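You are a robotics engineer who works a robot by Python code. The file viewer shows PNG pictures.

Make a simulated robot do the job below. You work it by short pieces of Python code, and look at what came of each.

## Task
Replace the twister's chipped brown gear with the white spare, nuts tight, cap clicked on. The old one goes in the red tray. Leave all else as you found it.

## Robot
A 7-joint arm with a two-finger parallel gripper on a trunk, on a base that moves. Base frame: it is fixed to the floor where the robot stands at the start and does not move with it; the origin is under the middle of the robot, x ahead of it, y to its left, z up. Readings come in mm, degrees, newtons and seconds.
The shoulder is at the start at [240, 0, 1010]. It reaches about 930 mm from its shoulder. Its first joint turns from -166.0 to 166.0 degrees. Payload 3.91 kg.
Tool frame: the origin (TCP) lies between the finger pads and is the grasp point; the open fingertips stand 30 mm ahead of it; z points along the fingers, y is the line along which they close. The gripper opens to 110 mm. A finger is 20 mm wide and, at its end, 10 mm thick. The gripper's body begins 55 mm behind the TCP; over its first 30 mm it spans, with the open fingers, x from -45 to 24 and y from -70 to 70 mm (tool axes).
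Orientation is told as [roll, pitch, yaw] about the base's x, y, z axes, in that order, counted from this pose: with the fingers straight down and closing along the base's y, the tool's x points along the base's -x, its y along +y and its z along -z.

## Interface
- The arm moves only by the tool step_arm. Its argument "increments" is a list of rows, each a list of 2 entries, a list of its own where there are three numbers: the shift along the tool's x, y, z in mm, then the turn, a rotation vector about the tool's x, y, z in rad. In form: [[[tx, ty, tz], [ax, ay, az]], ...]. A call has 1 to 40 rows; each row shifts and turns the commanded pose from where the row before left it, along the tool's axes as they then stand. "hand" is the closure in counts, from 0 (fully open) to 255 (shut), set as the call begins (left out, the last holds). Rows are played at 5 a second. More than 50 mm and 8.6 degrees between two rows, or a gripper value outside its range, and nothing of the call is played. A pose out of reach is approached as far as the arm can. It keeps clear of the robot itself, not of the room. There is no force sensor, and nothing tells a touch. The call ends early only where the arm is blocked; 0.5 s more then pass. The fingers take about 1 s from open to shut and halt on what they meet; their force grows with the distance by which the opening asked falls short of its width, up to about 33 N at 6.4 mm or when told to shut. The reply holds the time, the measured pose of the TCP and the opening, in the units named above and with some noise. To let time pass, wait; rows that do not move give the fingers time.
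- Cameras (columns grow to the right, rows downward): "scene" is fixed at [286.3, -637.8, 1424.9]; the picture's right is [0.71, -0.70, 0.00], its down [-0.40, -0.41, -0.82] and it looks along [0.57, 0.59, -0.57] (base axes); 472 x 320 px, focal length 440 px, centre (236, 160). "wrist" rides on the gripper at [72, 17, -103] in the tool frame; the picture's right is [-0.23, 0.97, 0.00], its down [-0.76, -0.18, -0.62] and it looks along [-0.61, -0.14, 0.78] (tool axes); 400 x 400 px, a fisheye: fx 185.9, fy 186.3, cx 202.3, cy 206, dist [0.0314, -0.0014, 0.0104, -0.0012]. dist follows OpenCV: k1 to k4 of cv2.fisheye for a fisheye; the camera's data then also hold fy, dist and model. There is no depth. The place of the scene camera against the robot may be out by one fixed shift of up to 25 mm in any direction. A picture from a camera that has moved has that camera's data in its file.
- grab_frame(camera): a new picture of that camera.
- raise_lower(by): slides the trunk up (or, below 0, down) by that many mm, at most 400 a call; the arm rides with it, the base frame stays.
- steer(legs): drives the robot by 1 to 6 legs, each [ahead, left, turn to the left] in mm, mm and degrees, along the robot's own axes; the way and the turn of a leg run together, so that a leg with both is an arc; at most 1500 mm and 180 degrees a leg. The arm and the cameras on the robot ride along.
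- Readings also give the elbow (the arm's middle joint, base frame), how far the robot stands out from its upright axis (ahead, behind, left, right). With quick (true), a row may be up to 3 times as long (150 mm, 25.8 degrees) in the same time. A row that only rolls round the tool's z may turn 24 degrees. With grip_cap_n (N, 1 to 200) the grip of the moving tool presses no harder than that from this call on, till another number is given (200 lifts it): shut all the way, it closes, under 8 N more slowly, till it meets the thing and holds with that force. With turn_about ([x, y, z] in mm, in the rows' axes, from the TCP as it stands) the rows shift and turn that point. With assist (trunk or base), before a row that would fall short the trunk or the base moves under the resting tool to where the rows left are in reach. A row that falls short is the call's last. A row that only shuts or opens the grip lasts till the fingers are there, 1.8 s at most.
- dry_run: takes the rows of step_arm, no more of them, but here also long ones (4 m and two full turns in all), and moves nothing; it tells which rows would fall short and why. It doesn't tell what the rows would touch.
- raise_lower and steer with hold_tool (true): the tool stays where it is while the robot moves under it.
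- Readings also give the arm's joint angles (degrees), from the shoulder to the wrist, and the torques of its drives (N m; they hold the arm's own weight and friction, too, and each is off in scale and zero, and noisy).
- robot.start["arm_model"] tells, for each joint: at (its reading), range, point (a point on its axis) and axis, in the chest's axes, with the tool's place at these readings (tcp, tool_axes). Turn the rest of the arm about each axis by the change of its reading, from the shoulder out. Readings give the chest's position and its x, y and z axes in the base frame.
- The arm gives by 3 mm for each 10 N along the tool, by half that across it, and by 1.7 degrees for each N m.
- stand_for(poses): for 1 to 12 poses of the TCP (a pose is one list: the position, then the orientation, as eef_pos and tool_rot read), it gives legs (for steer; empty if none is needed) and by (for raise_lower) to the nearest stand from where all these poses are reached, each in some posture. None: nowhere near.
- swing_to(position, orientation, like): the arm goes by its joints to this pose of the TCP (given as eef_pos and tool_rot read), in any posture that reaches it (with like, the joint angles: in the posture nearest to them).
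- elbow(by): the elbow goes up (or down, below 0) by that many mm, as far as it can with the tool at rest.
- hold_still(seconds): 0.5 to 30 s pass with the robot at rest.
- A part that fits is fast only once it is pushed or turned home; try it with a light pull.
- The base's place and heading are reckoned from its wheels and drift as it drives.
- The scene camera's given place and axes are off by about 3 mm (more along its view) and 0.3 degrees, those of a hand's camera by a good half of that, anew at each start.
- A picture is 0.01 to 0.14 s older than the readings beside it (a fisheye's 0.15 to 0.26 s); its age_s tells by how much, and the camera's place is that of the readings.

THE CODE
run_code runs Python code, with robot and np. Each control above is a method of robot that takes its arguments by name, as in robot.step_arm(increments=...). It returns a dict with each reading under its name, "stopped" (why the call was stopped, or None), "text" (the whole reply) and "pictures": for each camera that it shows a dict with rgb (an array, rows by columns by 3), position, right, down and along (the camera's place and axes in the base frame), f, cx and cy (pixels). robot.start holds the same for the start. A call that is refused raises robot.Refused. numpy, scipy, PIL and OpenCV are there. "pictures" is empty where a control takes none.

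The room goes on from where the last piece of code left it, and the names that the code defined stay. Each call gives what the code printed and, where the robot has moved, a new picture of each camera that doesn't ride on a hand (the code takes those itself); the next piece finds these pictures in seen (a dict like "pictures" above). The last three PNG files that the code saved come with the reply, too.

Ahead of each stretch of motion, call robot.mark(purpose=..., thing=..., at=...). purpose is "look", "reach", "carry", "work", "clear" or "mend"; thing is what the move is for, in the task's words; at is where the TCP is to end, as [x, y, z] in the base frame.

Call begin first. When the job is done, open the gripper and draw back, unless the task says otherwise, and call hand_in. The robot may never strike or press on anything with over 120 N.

Request:
begin()

```text
The code runs in /workdir/runs/start0.
time_s: 0.0
eef_pos: [554.6, -11.5, 1069.3]
tool_rot: [0.0, 0.0, 0.0]
grip_width: 110.2
joint angles: [-61.9, 104.4, 52.0, 121.8, 55.4, 112.1, 108.2]
joint torques: [0.22, 13.17, -5.31, -3.72, 0.05, -0.09, -0.04]
elbow: [426.3, 290.1, 1119.8]
trunk travel left (down, up): [-525.0, 157.0]
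robot x, y, heading: [3.3, -0.9, -0.2]
stands out: [601.0, 340.0, 358.0, 340.0]
chest position: [140.0, 0.2, 1010.2]
chest axes: [[1.0, 0.0, 0.0], [0.0, 1.0, 0.0], [0.0, 0.0, 1.0]]
at 0 s; pictures: scene
```

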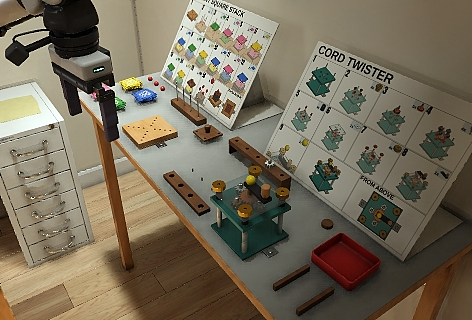

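```python
import numpy as np, cv2, json
from PIL import Image
print({k:(v if k not in('pictures','text') else None) for k,v in robot.start.items()})
for k,v in robot.start['pictures'].items():
    print(k,{a:b for a,b in v.items() if a!='rgb'})
s=robot.grab_frame(camera='scene')['pictures']['scene']
w=robot.grab_frame(camera='wrist')['pictures']['wrist']
print({a:b for a,b in w.items() if a!='rgb'})
def save(p,name,box=None,sc=3):
    im=p['rgb'] if isinstance(p,dict) else p
    im=np.asarray(im).astype(np.uint8)
    if box: im=im[box[1]:box[3],box[0]:box[2]]
    im=cv2.resize(im,None,fx=sc,fy=sc,interpolation=cv2.INTER_CUBIC)
    Image.fromarray(im).save(name)
save(s,'s.png',None,3)
save(s,'s2.png',(150,120,400,320),6)
save(w,'w.png',None,3)
```

```text
{'stopped': None, 'text': None, 'time_s': 0.0, 'eef_pos': [554.6, -11.5, 1069.3], 'tool_rot': [0.0, 0.0, 0.0], 'grip_width': 110.2, 'joint angles': [-61.9, 104.4, 52.0, 121.8, 55.4, 112.1, 108.2], 'joint torques': [0.22, 13.17, -5.31, -3.72, 0.05, -0.09, -0.04], 'elbow': [426.3, 290.1, 1119.8], 'trunk travel left (down, up)': [-525.0, 157.0], 'robot x, y, heading': [3.3, -0.9, -0.2], 'stands out': [601.0, 340.0, 358.0, 340.0], 'chest position': [140.0, 0.2, 1010.2], 'chest axes': [[1.0, 0.0, 0.0], [0.0, 1.0, 0.0], [0.0, 0.0, 1.0]], 'pictures': None, 'arm_model': {'at': [-61.94, 104.38, 51.99, 121.82, 55.45, 112.07, 108.19], 'range': [[-164.0, 164.0], [-66.0, 124.0], [-147.0, 147.0], [2.0, 147.0], [-164.0, 164.0], [-115.0, 115.0], [-172.0, 172.0]], 'point': [[100.0, 0.0, 100.0], [100.0, 0.0, 0.0], [149.2, 92.3, 26.8], [286.0, 289.9, 110.4], [344.6, 204.7, 172.3], [415.5, -10.8, 264.3], [415.5, -10.8, 194.3]], 'axis': [[0.0, 0.0, -1.0], [0.8824, -0.4704, 0.0], [0.4557, 0.8548, 0.2483], [0.6354, -0.117, -0.7632], [0.2894,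 -0.8803, 0.3759], [0.95, 0.3123, 0.0], [0.0, -0.0002, -1.0]], 'slides': [False, False, False, False, False, False, False], 'tcp': [415.5, -10.8, 59.3], 'tool_axes': [[-1.0, -0.0002, 0.0], [-0.0002, 1.0, -0.0002], [0.0, -0.0002, -1.0]]}}
scene {'position': array([ 286.3, -637.8, 1424.9]), 'right': array([ 0.7138, -0.7004,  0.    ]), 'down': array([-0.4   , -0.4076, -0.8209]), 'along': array([ 0.575 ,  0.5859, -0.5711]), 'f': 439.6, 'cx': 236.0, 'cy': 160.0, 'age_s': 0.086}
wrist {'position': array([ 481.9,    5.6, 1171.7]), 'right': array([2.262e-01, 9.741e-01, 5.000e-04]), 'down': array([ 0.7622, -0.1774,  0.6225]), 'along': array([ 0.6065, -0.1404, -0.7825]), 'f': 185.9, 'cx': 202.3, 'cy': 206.0, 'fy': 186.3, 'dist': array([ 0.0314, -0.0014,  0.0104, -0.0012]), 'model': 'fisheye', 'age_s': 0.206}
{'position': array([ 481.9,    5.6, 1171.7]), 'right': array([2.262e-01, 9.741e-01, 5.000e-04]), 'down': array([ 0.7622, -0.1774,  0.6225]), 'along': array([ 0.6065, -0.1404, -0.7825]), 'f': 185.9, 'cx': 202.3, 'cy': 206.0, 'fy': 186.3, 'dist': array([ 0.0314, -0.0014,  0.0104, -0.0012]), 'model': 'fisheye', 'age_s': 0.206}
at 0 s; pictures: s.png, s2.png, w.png
```

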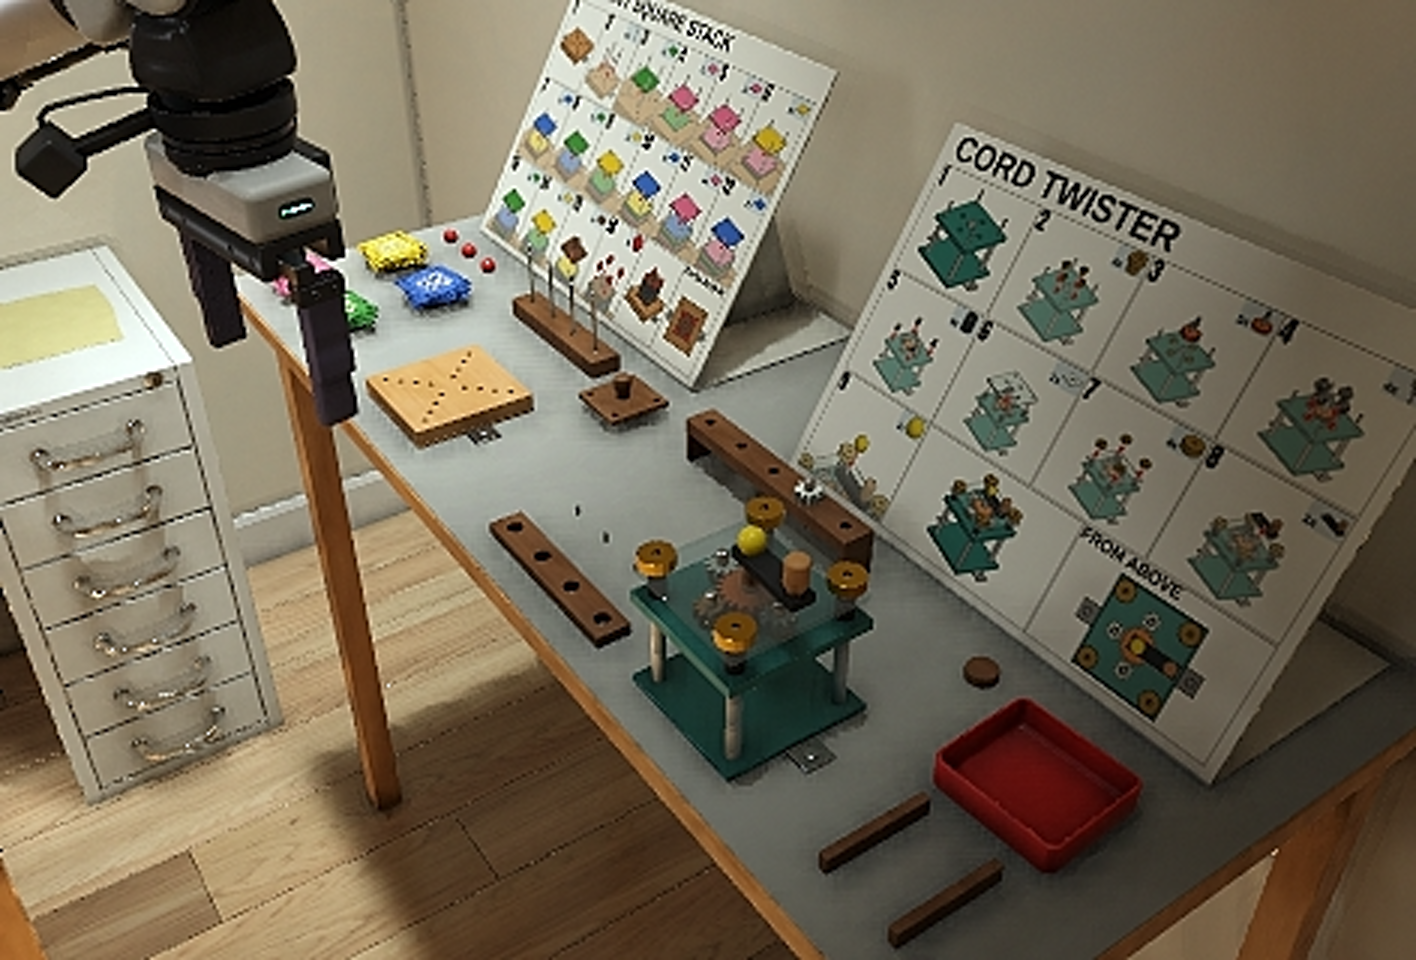

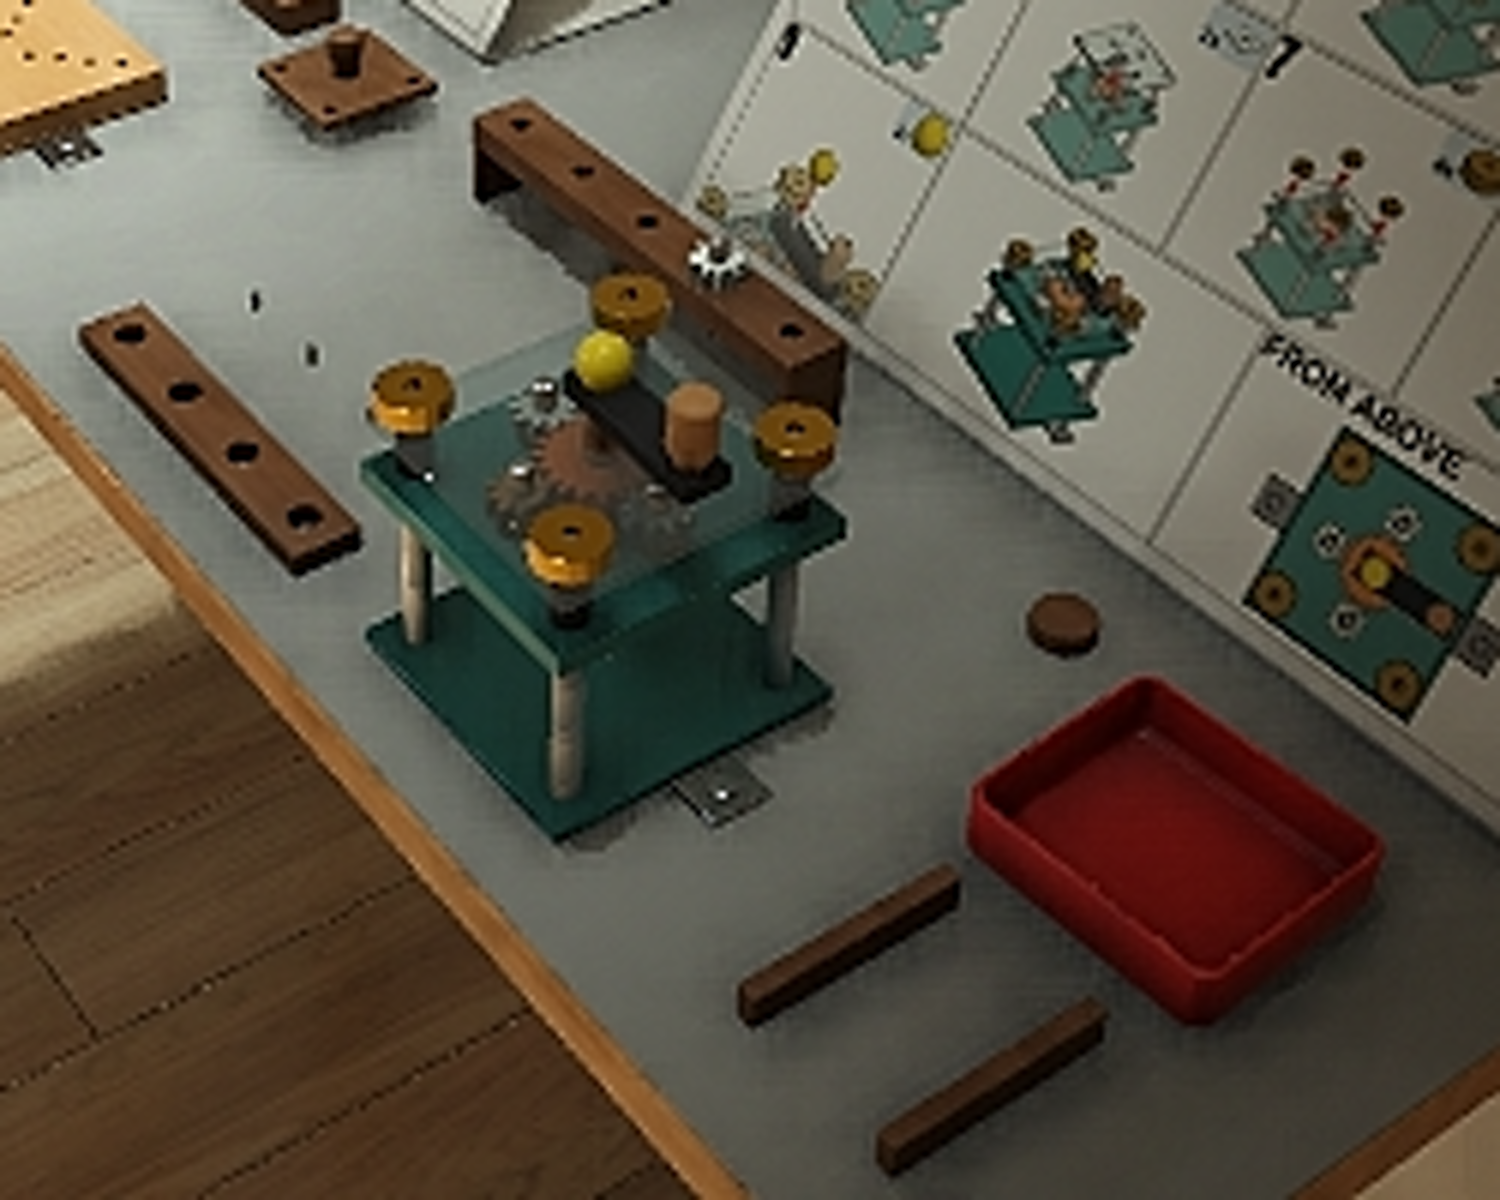

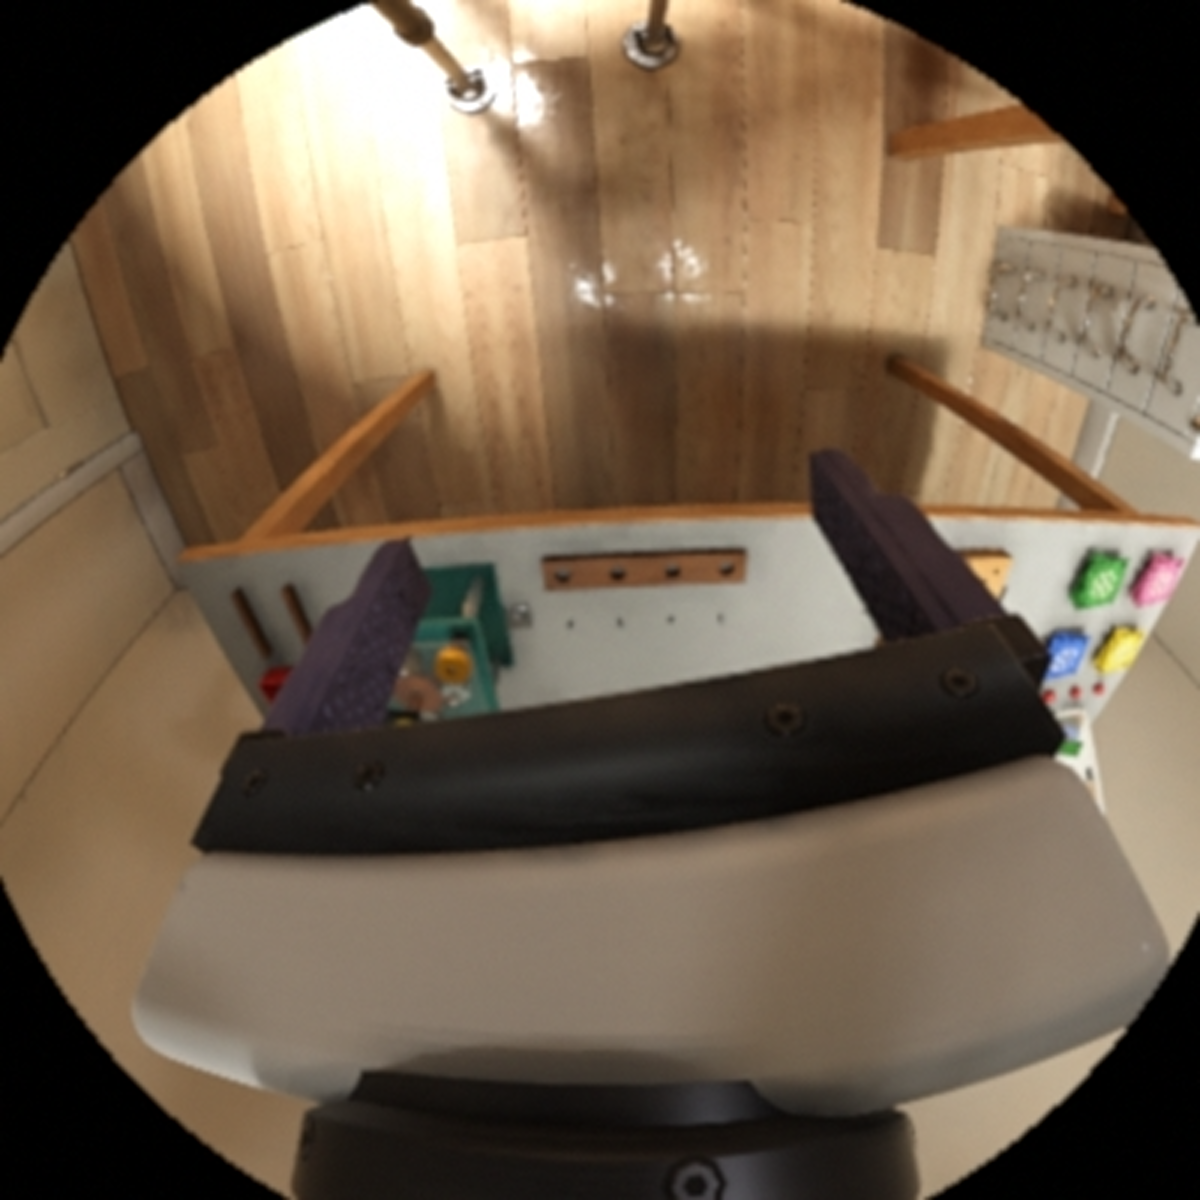

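```python
def avg(cam,n=8):
    ps=[robot.grab_frame(camera=cam)['pictures'][cam] for i in range(n)]
    p=dict(ps[-1]); p['rgb']=np.mean([q['rgb'].astype(float) for q in ps],0)
    for k in('position','right','down','along'): p[k]=np.mean([q[k] for q in ps],0)
    return p
def save(p,name,box=None,sc=3,gam=1.0):
    im=p['rgb'] if isinstance(p,dict) else p
    im=np.asarray(im).astype(np.float32)
    if box: im=im[box[1]:box[3],box[0]:box[2]]
    im=255*(np.clip(im,0,255)/255)**gam
    im=cv2.resize(im,None,fx=sc,fy=sc,interpolation=cv2.INTER_LANCZOS4)
    Image.fromarray(np.clip(im,0,255).astype(np.uint8)).save(name)
S0=avg('scene',16); W0=avg('wrist',8)
save(S0,'a.png',(260,35,472,265),6,0.7)
save(S0,'b.png',(200,150,300,265),12,0.7)
save(W0,'c.png',(60,170,270,260),7,0.8)
```

```text
at 0 s; pictures: a.png, b.png, c.png
```

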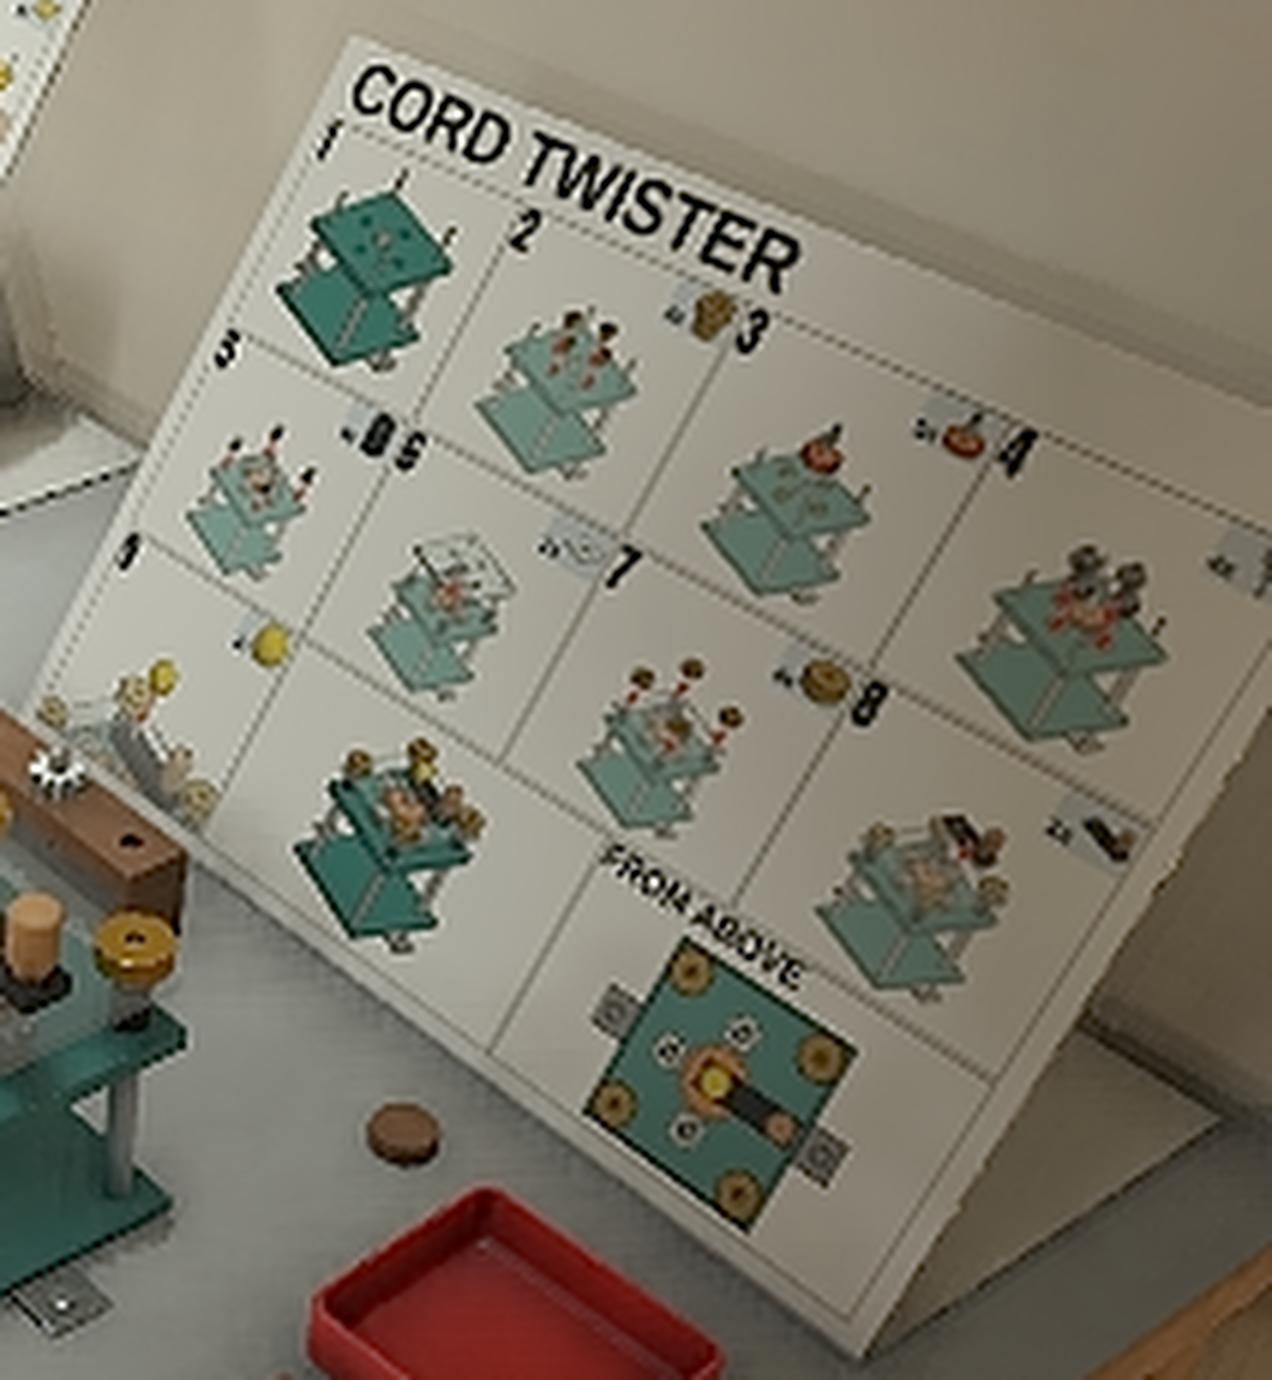

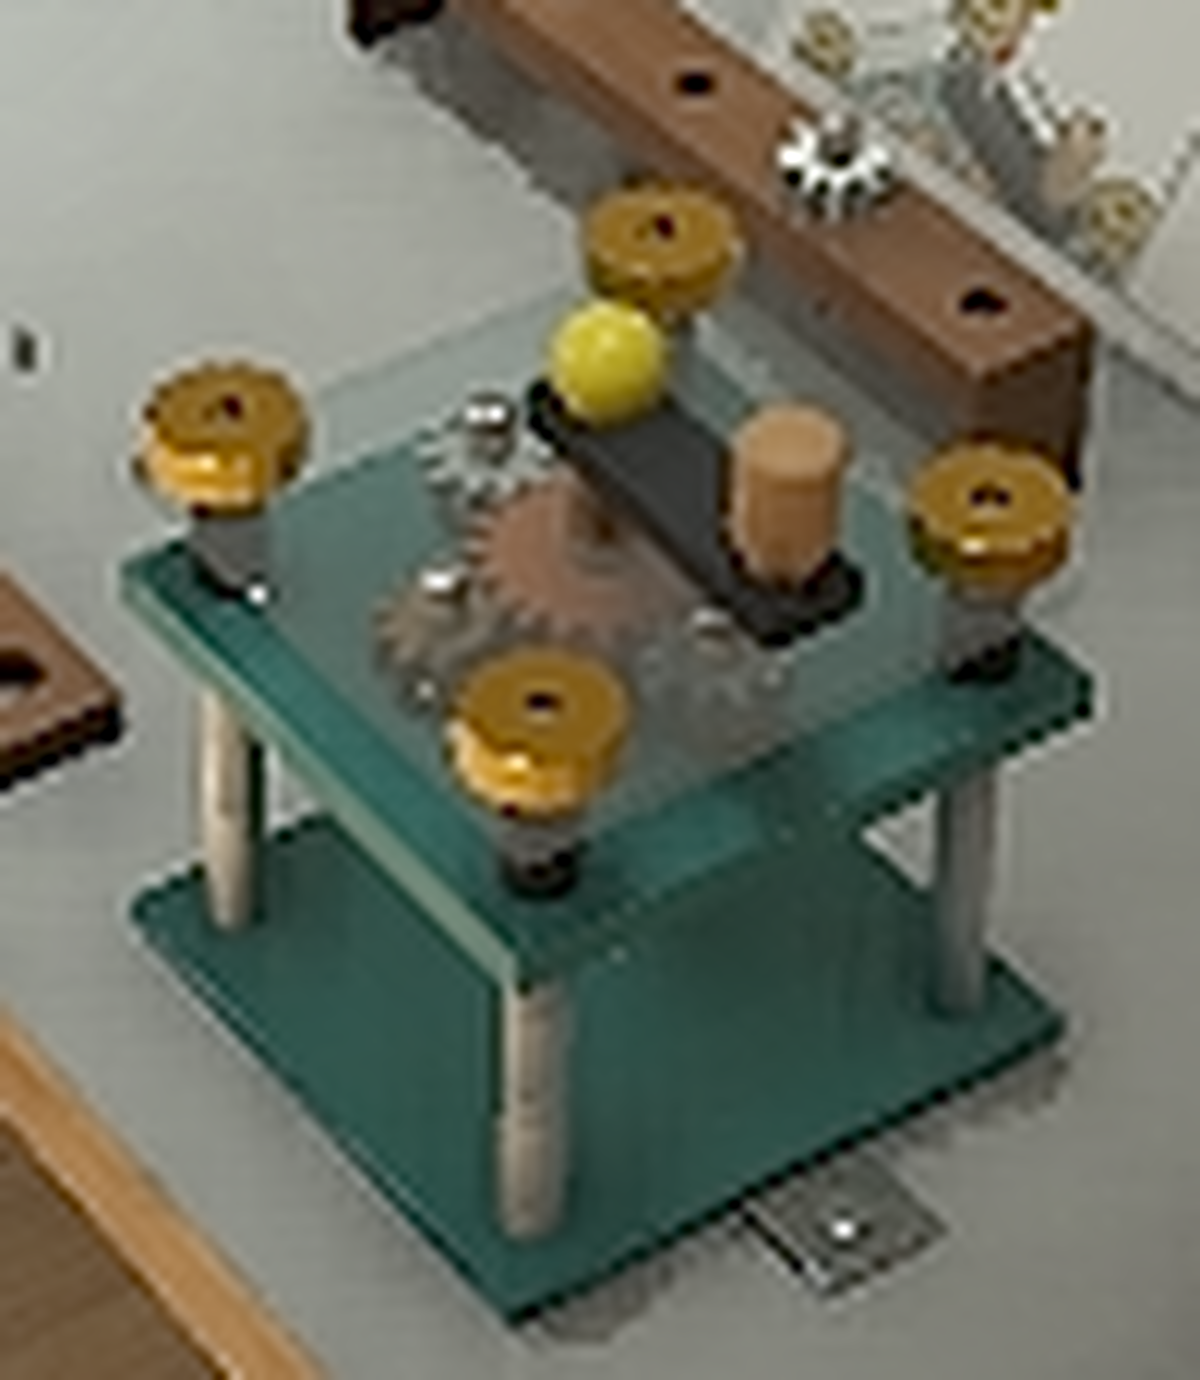

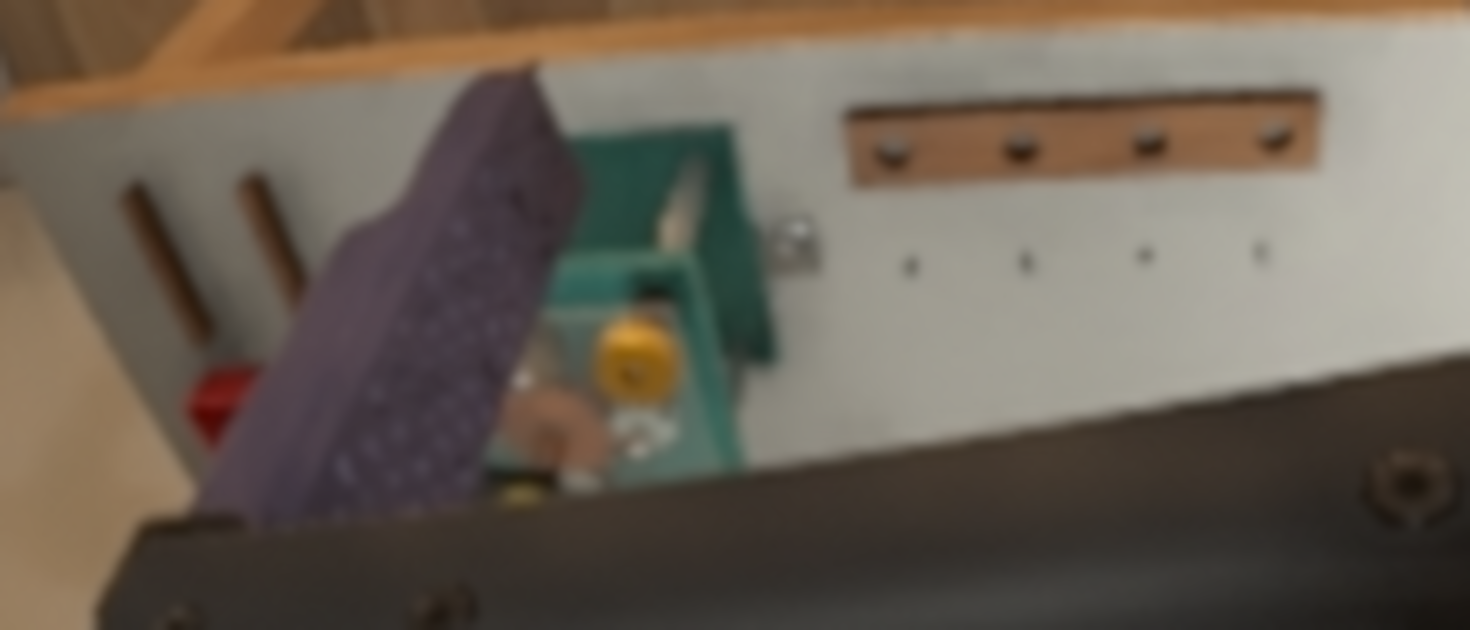

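```python
from scipy.spatial.transform import Rotation as Rot
from scipy.optimize import least_squares
np.set_printoptions(precision=2,suppress=True,linewidth=150)
R0=np.diag([-1.,1,-1])
def RM(rpy): return Rot.from_euler('xyz',rpy,degrees=True).as_matrix()@R0
def RPY(R): return Rot.from_matrix(R@R0.T).as_euler('xyz',degrees=True)
def axes(p):
    A=np.array([p['right'],p['down'],p['along']],float)
    u,s_,vt=np.linalg.svd(A); return u@vt
def proj(p,X):
    X=np.atleast_2d(np.array(X,float)); c=(X-p['position'])@axes(p).T
    if p.get('model')=='fisheye':
        r=np.hypot(c[:,0],c[:,1]); th=np.arctan2(r,c[:,2]); k=p['dist']
        td=th*(1+k[0]*th**2+k[1]*th**4+k[2]*th**6+k[3]*th**8)
        return np.c_[p['cx']+p['f']*td*c[:,0]/np.maximum(r,1e-9),p['cy']+p['fy']*td*c[:,1]/np.maximum(r,1e-9)]
    return np.c_[p['cx']+p['f']*c[:,0]/c[:,2],p['cy']+p['f']*c[:,1]/c[:,2]]
def ray(p,uv):
    u,v=uv
    if p.get('model')=='fisheye':
        x=(u-p['cx'])/p['f']; y=(v-p['cy'])/p['fy']; td=np.hypot(x,y); th=td;k=p['dist']
        for i in range(20):
            th-=(th*(1+k[0]*th**2+k[1]*th**4+k[2]*th**6+k[3]*th**8)-td)/(1+3*k[0]*th**2+5*k[1]*th**4+7*k[2]*th**6+9*k[3]*th**8)
        d=np.array([np.sin(th)*x/max(td,1e-9),np.sin(th)*y/max(td,1e-9),np.cos(th)])
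    else:
        d=np.array([(u-p['cx'])/p['f'],(v-p['cy'])/p['f'],1.])
    d=d@axes(p); return d/np.linalg.norm(d)
def onz(p,uv,z):
    d=ray(p,uv); return p['position']+d*(z-p['position'][2])/d[2]
def tri(obs):
    A=np.zeros((3,3));b=np.zeros(3)
    for p,uv in obs:
        d=ray(p,uv);M=np.eye(3)-np.outer(d,d);A+=M;b+=M@p['position']
    X=np.linalg.solve(A,b)
    return X,[float(np.round(np.linalg.norm(np.cross(X-p['position'],ray(p,uv))),2)) for p,uv in obs]
def px(xb,yb,box,sc): return ((xb+.5)/sc+box[0],(yb+.5)/sc+box[1])
sp=[px(*a,(150,120),6) for a in[(130,333),(183,391),(242,452),(303,516),(255,300),(312,354),(722,795),(412,384)]]
wp=[px(*a,(60,170),7) for a in[(1275,137),(1148,143),(1020,147),(893,153),(1145,255),(1025,263),None or (0,0),(635,372)]]
for a,b in zip(sp,wp): print(tri([(S0,a),(W0,b)]))
```

```text
(array([741.4 ,  43.21, 814.46]), [7.3, 7.3])
(array([733.6,   0.6, 814.9]), [6.87, 6.87])
(array([726.57, -41.66, 814.17]), [7.25, 7.25])
(array([719.26, -83.74, 814.17]), [7.3, 7.3])
(array([762.37,  -6.88, 842.41]), [9.96, 9.96])
(array([756.24, -46.38, 842.42]), [9.64, 9.64])
(array([ 597.39, -329.31,  906.8 ]), [58.43, 58.43])
(array([ 711.42, -152.34,  913.74]), [8.0, 8.0])
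at 0 s; pictures: none, as the robot has not moved
```

```python
def sp2(x,y): return px(x,y,(150,120),6)
def sb(x,y): return px(x,y,(200,150),12)
T=805
for n,uv,z in [('base corner near',sb(512,1325),T),('base left',sb(130,915),T),('base right',sb(1062,1030),T),('disc',sp2(1063,615),T+8),('tray',sp2(1175,830),T+20),
  ('rail1a',sp2(748,992),T+15),('rail1b',sp2(950,872),T+15),('rail2a',sp2(888,1140),T+15),('rail2b',sp2(1095,1005),T+15),
  ('pin',sp2(255,308),T),('pin',sp2(312,362),T),('rackfoot',sp2(480,203),T),('rackfoot2',sp2(840,420),T),('boardL',px(25,700,(260,35),6),T),('boardR',px(862,1360,(260,35),6),T),
  ('edge',sp2(0,345),T),('edge',sp2(750,1200),T)]:
    print(n,onz(S0,uv,z))
def vert(p,uvb,zb,uvt):
    B=onz(p,uvb,zb); d=ray(p,uvt); t=np.dot((B-p['position'])[:2],d[:2])/np.dot(d[:2],d[:2]); return B,p['position']+t*d
print(vert(S0,sb(512,1325),T,sb(520,945)))
print(vert(S0,sb(1062,1035),T,sb(1092,680)))
print(vert(S0,sb(530,1225),T+5,sb(542,703)))
print(vert(S0,sp2(480,203),T,sp2(476,120)))
for n,uv in [('A',sb(228,408)),('B',sb(660,228)),('C',sb(990,497)),('D',sb(542,703))]: print(n,onz(S0,uv,930))
print('cap',onz(S0,sb(608,362),950))
print('spare',onz(S0,sb(835,165),860))
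```

```text
base corner near [ 690.3  -243.91  805.  ]
base left [ 709.02 -134.23  805.  ]
base right [ 800.5  -262.22  805.  ]
disc [ 878.83 -297.59  813.  ]
tray [ 813.89 -383.87  825.  ]
rail1a [ 679.73 -331.42  820.  ]
rail1b [ 756.26 -344.16  820.  ]
rail2a [ 669.42 -390.66  820.  ]
rail2b [ 746.47 -403.32  820.  ]
pin [803.31  36.61 805.  ]
pin [796.41  -5.88 805.  ]
rackfoot [918.57  27.79 805.  ]
rackfoot2 [ 914.24 -171.49  805.  ]
boardL [987.25 -25.85 805.  ]
boardR [ 901.03 -455.12  805.  ]
edge [716.86  87.39 805.  ]
edge [ 637.4  -370.46  805.  ]
(array([ 690.3 , -243.91,  805.  ]), array([ 690.63, -244.24,  885.47]))
(array([ 799.61, -262.97,  805.  ]), array([ 799.28, -262.52,  881.83]))
(array([ 703.73, -234.49,  810.  ]), array([ 704.13, -234.91,  918.08]))
(array([918.57,  27.79, 805.  ]), array([917.6 ,  28.7 , 846.17]))
A [ 708.55 -163.26  930.  ]
B [ 789.35 -177.23  930.  ]
C [ 774.97 -258.6   930.  ]
D [ 694.3  -244.39  930.  ]
cap [ 739.07 -213.67  950.  ]
spare [ 898.04 -121.11  860.  ]
at 0 s; pictures: none, as the robot has not moved
```

```python
robot.mark(purpose='reach',thing='yellow cap',at=[655,-181,1069])
r=robot.steer(legs=[[100,-170,0]])
print(r['text'])
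W1=avg('wrist',8); S1=avg('scene',8)
save(W1,'a.png',None,3)
save(W1,'b.png',(110,130,270,250),9,0.8)
```

```text
time_s: 2.1
eef_pos: [651.2, -179.4, 1069.2]
tool_rot: [0.0, 0.0, -0.1]
grip_width: 110.2
joint angles: [-61.9, 104.4, 52.0, 121.8, 55.4, 112.1, 108.2]
joint torques: [0.37, 12.67, -5.64, -3.41, 0.06, -0.15, -0.04]
elbow: [521.6, 118.4, 1122.8]
trunk travel left (down, up): [-525.0, 157.0]
robot x, y, heading: [92.8, -171.2, 0.1]
stands out: [601.0, 340.0, 358.0, 340.0]
chest position: [236.8, -169.6, 1009.7]
chest axes: [[1.0, -0.0016, 0.0004], [0.0016, 1.0, -0.0002], [-0.0004, 0.0002, 1.0]]
at 2 s; pictures: scene, a.png, b.png
```

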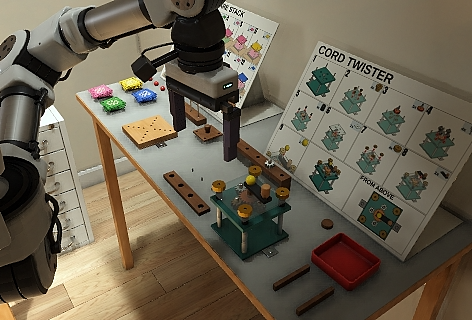

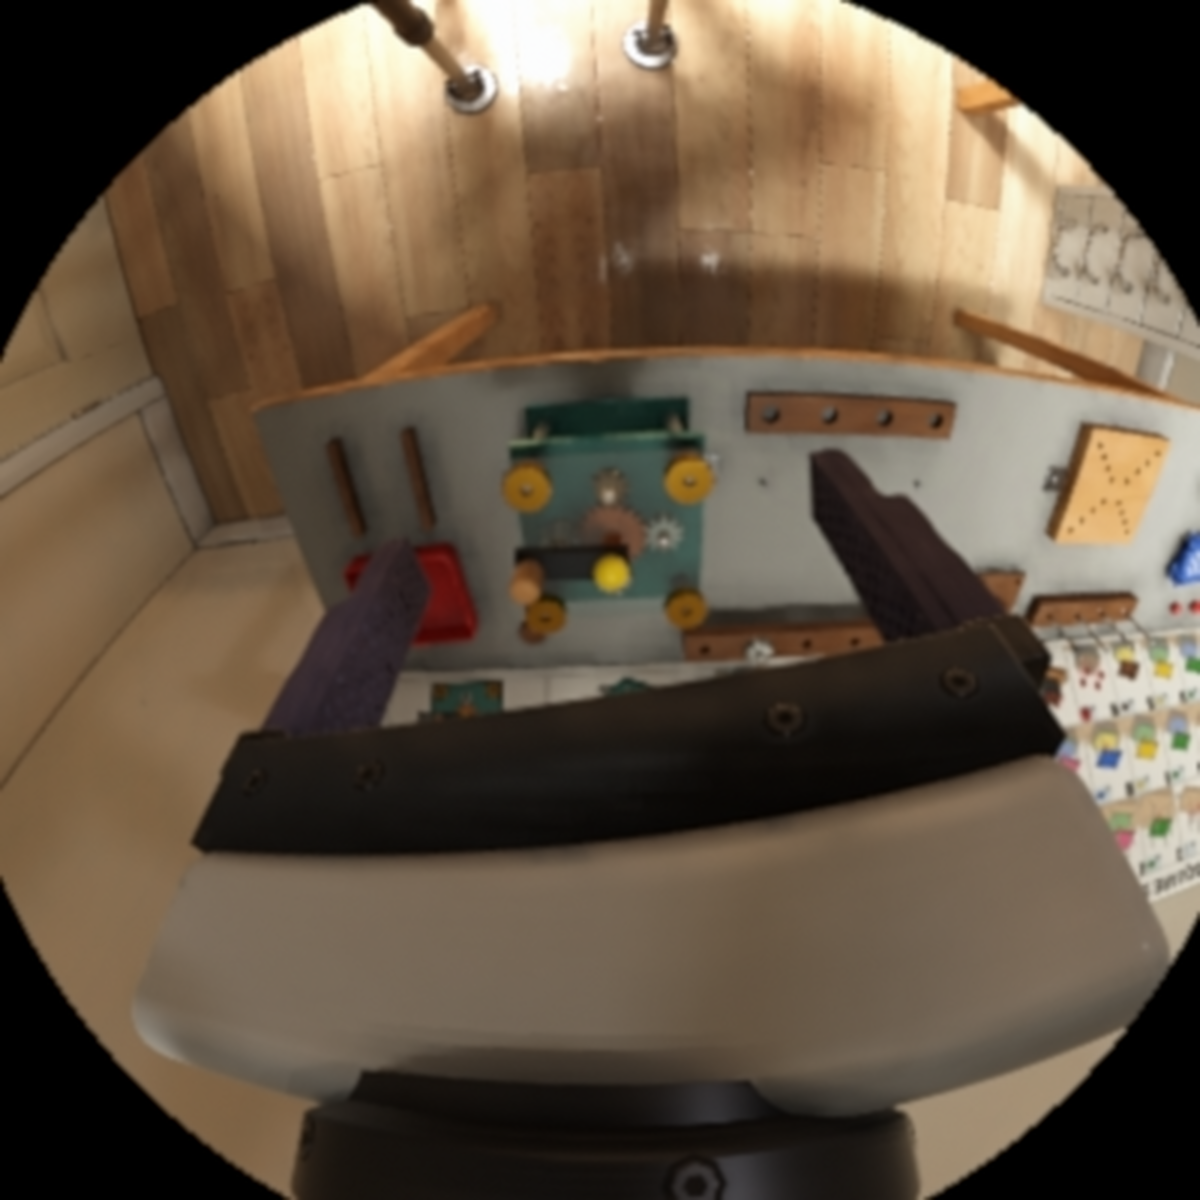

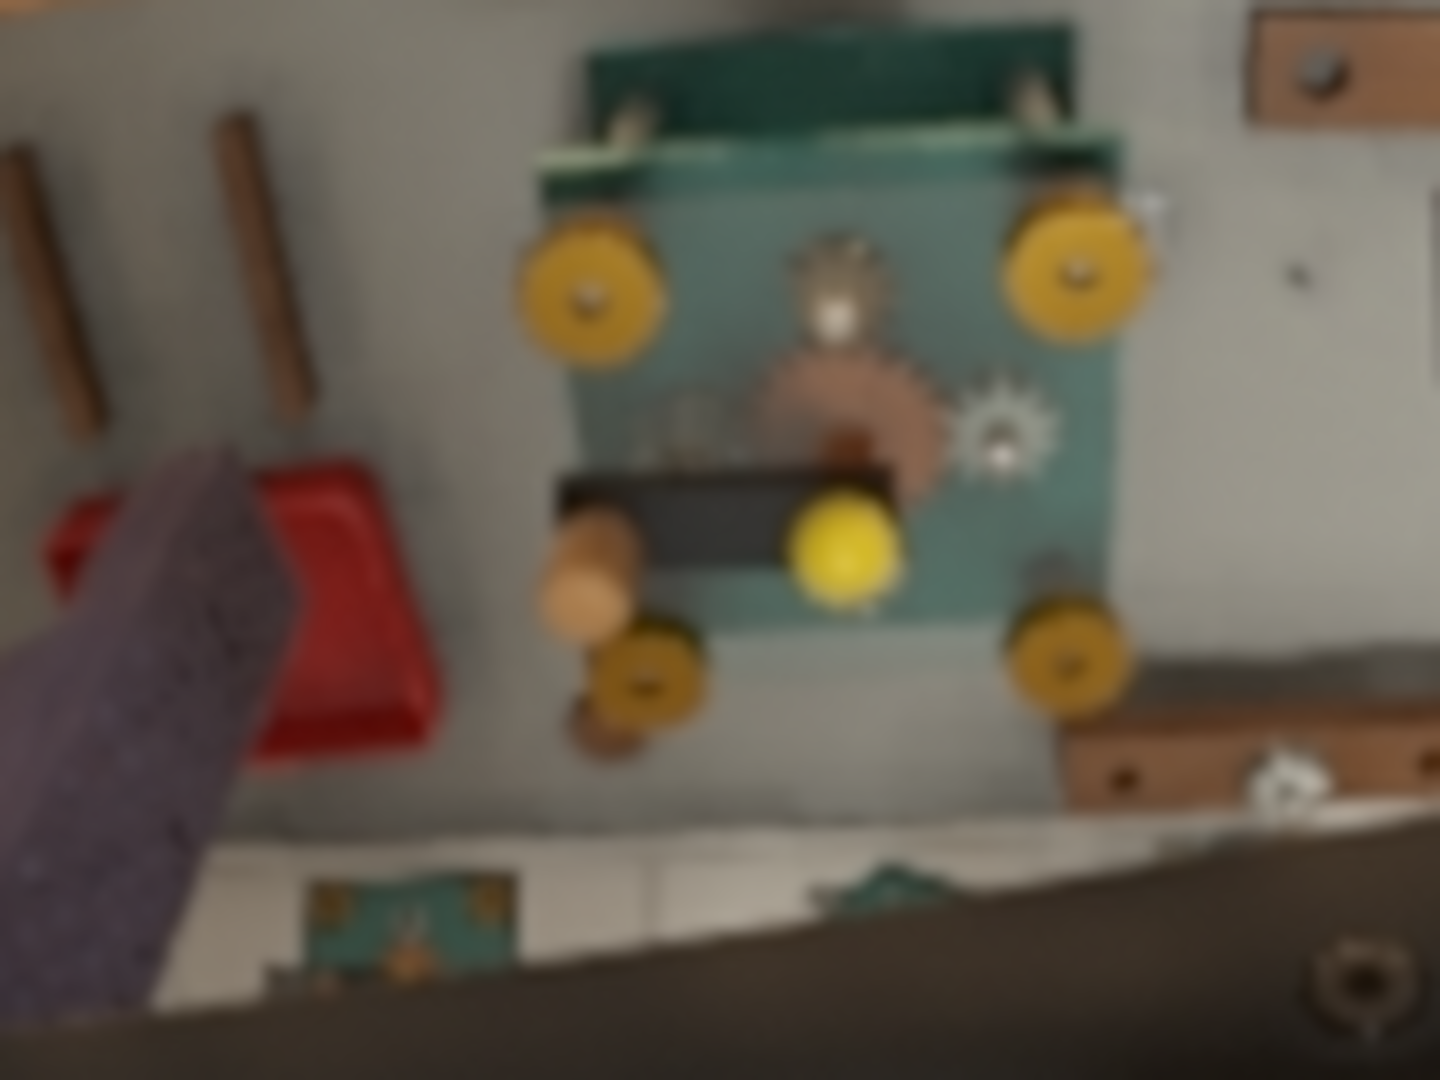

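```python
def wb(x,y): return px(x,y,(110,130),9)
def wa(x,y): return px(x,y,(0,0),3)
def wc(x,y): return px(x,y,(60,170),7)
pts={
'h1':[(S0,sp2(130,333)),(W0,wc(1275,137)),(W1,wa(937,421))],
'h2':[(S0,sp2(183,391)),(W0,wc(1148,143)),(W1,wa(884,418))],
'h3':[(S0,sp2(242,452)),(W0,wc(1020,147)),(W1,wa(829,415))],
'h4':[(S0,sp2(303,516)),(W0,wc(893,153)),(W1,wb(1322,75))],
'A':[(S0,sb(228,408)),(W0,wc(635,372)),(W1,wb(1078,273))],
'B':[(S0,sb(660,228)),(W1,wb(1070,663))],
'C':[(S0,sb(990,497)),(W1,wb(647,682))],
'D':[(S0,sb(542,703)),(W1,wb(590,299))],
'cap':[(S0,sb(608,362)),(W1,wb(845,549))],
'knob':[(S0,sb(790,440)),(W1,wb(586,603))],
'r5':[(S0,sb(982,302)),(W1,wb(1124,779))],
'r3':[(S0,sb(693,83)),(W1,wb(1430,763))],
'gtopN':[(S0,sb(440,580)),(W1,wb(835,318))],
'gtopL':[(S0,sb(488,412)),(W1,wb(1001,452))],
'disc':[(S0,sp2(1063,615)),(W1,wb(610,728))],
'baseA':[(S0,sb(130,908)),(W0,wc(730,127)),(W1,wb(1073,22))],
'baseD':[(S0,sb(512,1312)),(W1,wb(586,55))],
'topA':[(S0,sb(124,570)),(W1,wb(1124,138))],
'topD':[(S0,sb(520,945)),(W1,wb(538,162))],
}
names=list(pts)
def shifted(p,d):
    q=dict(p); q['position']=p['position']+d; return q
def res(x):
    S=shifted(S0,x[:3]); Wz=shifted(W0,np.r_[x[3:5],0]); out=[x[3:5]/4]
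    for i,n in enumerate(names):
        for p,uv in pts[n]:
            q=S if p is S0 else Wz if p is W0 else p
            out.append((proj(q,x[5+3*i:8+3*i])[0]-uv)/0.4)
    return np.concatenate(out)
x0=np.r_[np.zeros(5),np.concatenate([tri(pts[n])[0] for n in names])]
o=least_squares(res,x0,loss='soft_l1'); print(o.x[:5],np.std(o.fun))
for i,n in enumerate(names): print(n,o.x[5+3*i:8+3*i])
```

```text
[ -6.32  13.55 -13.89   1.29   0.76] 0.5087950531307792
h1 [732.88  44.25 816.15]
h2 [725.43   1.92 816.23]
h3 [718.14 -39.67 815.72]
h4 [711.15 -81.17 815.66]
A [ 702.56 -148.75  914.14]
B [ 783.99 -162.75  915.09]
C [ 769.09 -244.71  915.66]
D [ 687.92 -230.42  915.58]
cap [ 735.96 -197.22  932.9 ]
knob [ 727.93 -240.09  946.41]
r5 [ 879.92 -153.9   845.94]
r3 [893.34 -70.63 846.52]
gtopN [ 705.99 -191.93  905.05]
gtopL [ 739.84 -168.13  904.98]
disc [ 858.2  -292.24  813.85]
baseA [ 691.78 -133.94  808.82]
baseD [ 673.66 -240.73  810.19]
topA [ 693.07 -134.37  880.36]
topD [ 673.28 -239.98  884.78]
at 2 s; pictures: none, as the robot has not moved
```

```python
from scipy.spatial.transform import Slerp
def meas(n=6):
    rs=[robot.grab_frame(camera='wrist') for i in range(n)]
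    P=np.array([r['eef_pos'] for r in rs]); Rm=Rot.from_matrix([RM(r['tool_rot']) for r in rs]).mean().as_matrix()
    return P.mean(0),Rm,rs
r=robot.grab_frame(camera='wrist'); print(r['text'])
def H(w): return int(round(np.clip(255*(1-w/110.),0,255)))
class St: pass
C=St(); C.p=np.array([651.2,-179.4,1069.2]); C.R=RM([0,0,-0.1]); C.yaw=-0.1
def rows_from(poses):
    p,R=C.p.copy(),C.R.copy(); rows=[]
    for q,Q in poses:
        rows.append([(R.T@(q-p)).tolist(),Rot.from_matrix(R.T@Q).as_rotvec().tolist()]); p,R=q,Q
    return rows
LOG=[]
def play(poses,hand=None,quiet=False,**kw):
    out=None
    for i in range(0,len(poses),40):
        ch=poses[i:i+40]; a=dict(increments=rows_from(ch),**kw)
        if hand is not None: a['hand']=hand
        out=robot.step_arm(**a)
        C.p,C.R=ch[-1][0].copy(),ch[-1][1].copy()
        LOG.append((C.p.copy(),C.R.copy(),{k:v for k,v in out.items() if k not in('pictures',)}))
        if out['stopped']: print('STOPPED',out['text']); break
    if not quiet: rep(out)
    return out
def rep(o):
    e=np.array(o['eef_pos'])-C.p; er=np.degrees(Rot.from_matrix(RM(o['tool_rot'])@C.R.T).as_rotvec())
    print('t',o['time_s'],'pos',o['eef_pos'],'rot',o['tool_rot'],'err',e,er,'grip',o['grip_width'],'\n   q',o['joint angles'],'tq',o['joint torques'],'chest z',o['chest position'][2])
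def path(wps,v=40.,w=8.,blend=0,ease=True,nmin=1,tilt=None):
    """wps: list of (x,y,z,yaw). rounded polyline sampled with an eased speed profile"""
    P=np.array([np.r_[C.p,C.yaw]]+[np.array(a,float) for a in wps])
    sc=np.array([1/v,1/v,1/v,1/w])
    def L(d): d=d*sc; return max(np.linalg.norm(d[:3]),abs(d[3]))
    pts=[P[0]]
    for i in range(1,len(P)-1):
        a,b=P[i-1]-P[i],P[i+1]-P[i]; la,lb=np.linalg.norm(a[:3]),np.linalg.norm(b[:3])
        if blend>0 and la>1e-6 and lb>1e-6:
            A=P[i]+a*min(blend/la,.5);B=P[i]+b*min(blend/lb,.5)
            for t in np.linspace(0,1,9): pts.append((1-t)**2*A+2*t*(1-t)*P[i]+t*t*B)
        else: pts.append(P[i])
    pts.append(P[-1]); pts=np.array(pts)
    s=np.r_[0,np.cumsum([L(d)+1e-9 for d in np.diff(pts,axis=0)])]
    n=max(nmin,int(np.ceil(s[-1]+(1.6 if ease else 0))))
    wt=np.ones(n)
    if ease and n>=3:
        wt[0]=.5; wt[-1]=.3; wt[-2]=min(wt[-2],.7)
    u=np.cumsum(wt)/wt.sum()*s[-1]
    Q=np.array([np.interp(u,s,pts[:,k]) for k in range(4)]).T
    return Q
def go(wps,hand=None,v=40.,w=8.,blend=25,ease=True,nmin=1,pre=0,post=0,quiet=False,**kw):
    Q=path(wps,v,w,blend,ease,nmin)
    poses=[(C.p.copy(),C.R.copy())]*pre+[(q[:3].copy(),RM([0,0,q[3]])) for q in Q]
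    poses+= [poses[-1]]*post
    o=play(poses,hand,quiet,**kw); C.yaw=Q[-1,3]
    return o
Q=path([(736,-197,1002,80)]); print(Q)
print(robot.dry_run(increments=rows_from([(q[:3],RM([0,0,q[3]])) for q in Q]))['text'])
robot.mark(purpose='reach',thing='yellow cap',at=[736,-197,956])
o=go([(736,-197,1002,80)],hand=H(40))
def shot(n=8):
    rs=[robot.grab_frame(camera='wrist') for i in range(n)]
    ps=[r['pictures']['wrist'] for r in rs]
    p=dict(ps[-1]); p['rgb']=np.mean([q['rgb'].astype(float) for q in ps[1:]],0)
    for k in('position','right','down','along'): p[k]=np.mean([q[k] for q in ps],0)
    if 'eef_pos' in rs[0]:
        p['tcp']=np.mean([r['eef_pos'] for r in rs],0); p['R']=Rot.from_matrix([RM(r['tool_rot']) for r in rs]).mean().as_matrix()
        p['sd']=np.std([r['eef_pos'] for r in rs],0); p['grip']=np.mean([r['grip_width'] for r in rs]); p['tq']=np.mean([r['joint torques'] for r in rs],0); p['q']=np.mean([r['joint angles'] for r in rs],0)
    p['cp']=C.p.copy();p['cR']=C.R.copy()
    return p
W2=shot(); print({k:v for k,v in W2.items() if k!='rgb'})
save(W2,'a.png',None,3)
save(W2,'b.png',(110,70,310,250),7,0.8)
```

```text
taken
[[ 655.24 -180.24 1066.      3.71]
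 [ 663.31 -181.91 1059.6    11.34]
 [ 671.39 -183.59 1053.2    18.97]
 [ 679.47 -185.27 1046.8    26.6 ]
 [ 687.54 -186.94 1040.4    34.23]
 [ 695.62 -188.62 1034.     41.86]
 [ 703.7  -190.3  1027.6    49.49]
 [ 711.77 -191.97 1021.2    57.11]
 [ 719.85 -193.65 1014.8    64.74]
 [ 727.92 -195.32 1008.4    72.37]
 [ 733.58 -196.5  1003.92   77.71]
 [ 736.   -197.   1002.     80.  ]]
every row is in reach
t 4.8 pos [735.9, -198.7, 1001.8] rot [0.0, 0.1, 80.0] err [-0.1 -1.7 -0.2] [-0.1   0.02 -0.  ] grip 40.3 
   q [-59.1, 111.6, 72.2, 114.9, 62.8, 95.9, 39.2] tq [0.17, 13.52, -6.71, -3.26, 0.13, -0.15, 0.0] chest z 1010.8
{'position': array([ 705.5, -266.6, 1104.8]), 'right': array([-0.92,  0.39,  0.  ]), 'down': array([0.31, 0.72, 0.62]), 'along': array([ 0.24,  0.57, -0.78]), 'f': 185.9, 'cx': 202.3, 'cy': 206.0, 'fy': 186.3, 'dist': array([ 0.03, -0.  ,  0.01, -0.  ]), 'model': 'fisheye', 'age_s': 0.205, 'cp': array([ 736., -197., 1002.]), 'cR': array([[-0.17, -0.98,  0.  ],
       [-0.98,  0.17,  0.  ],
       [ 0.  ,  0.  , -1.  ]])}
at 5 s; pictures: scene, a.png, b.png
```

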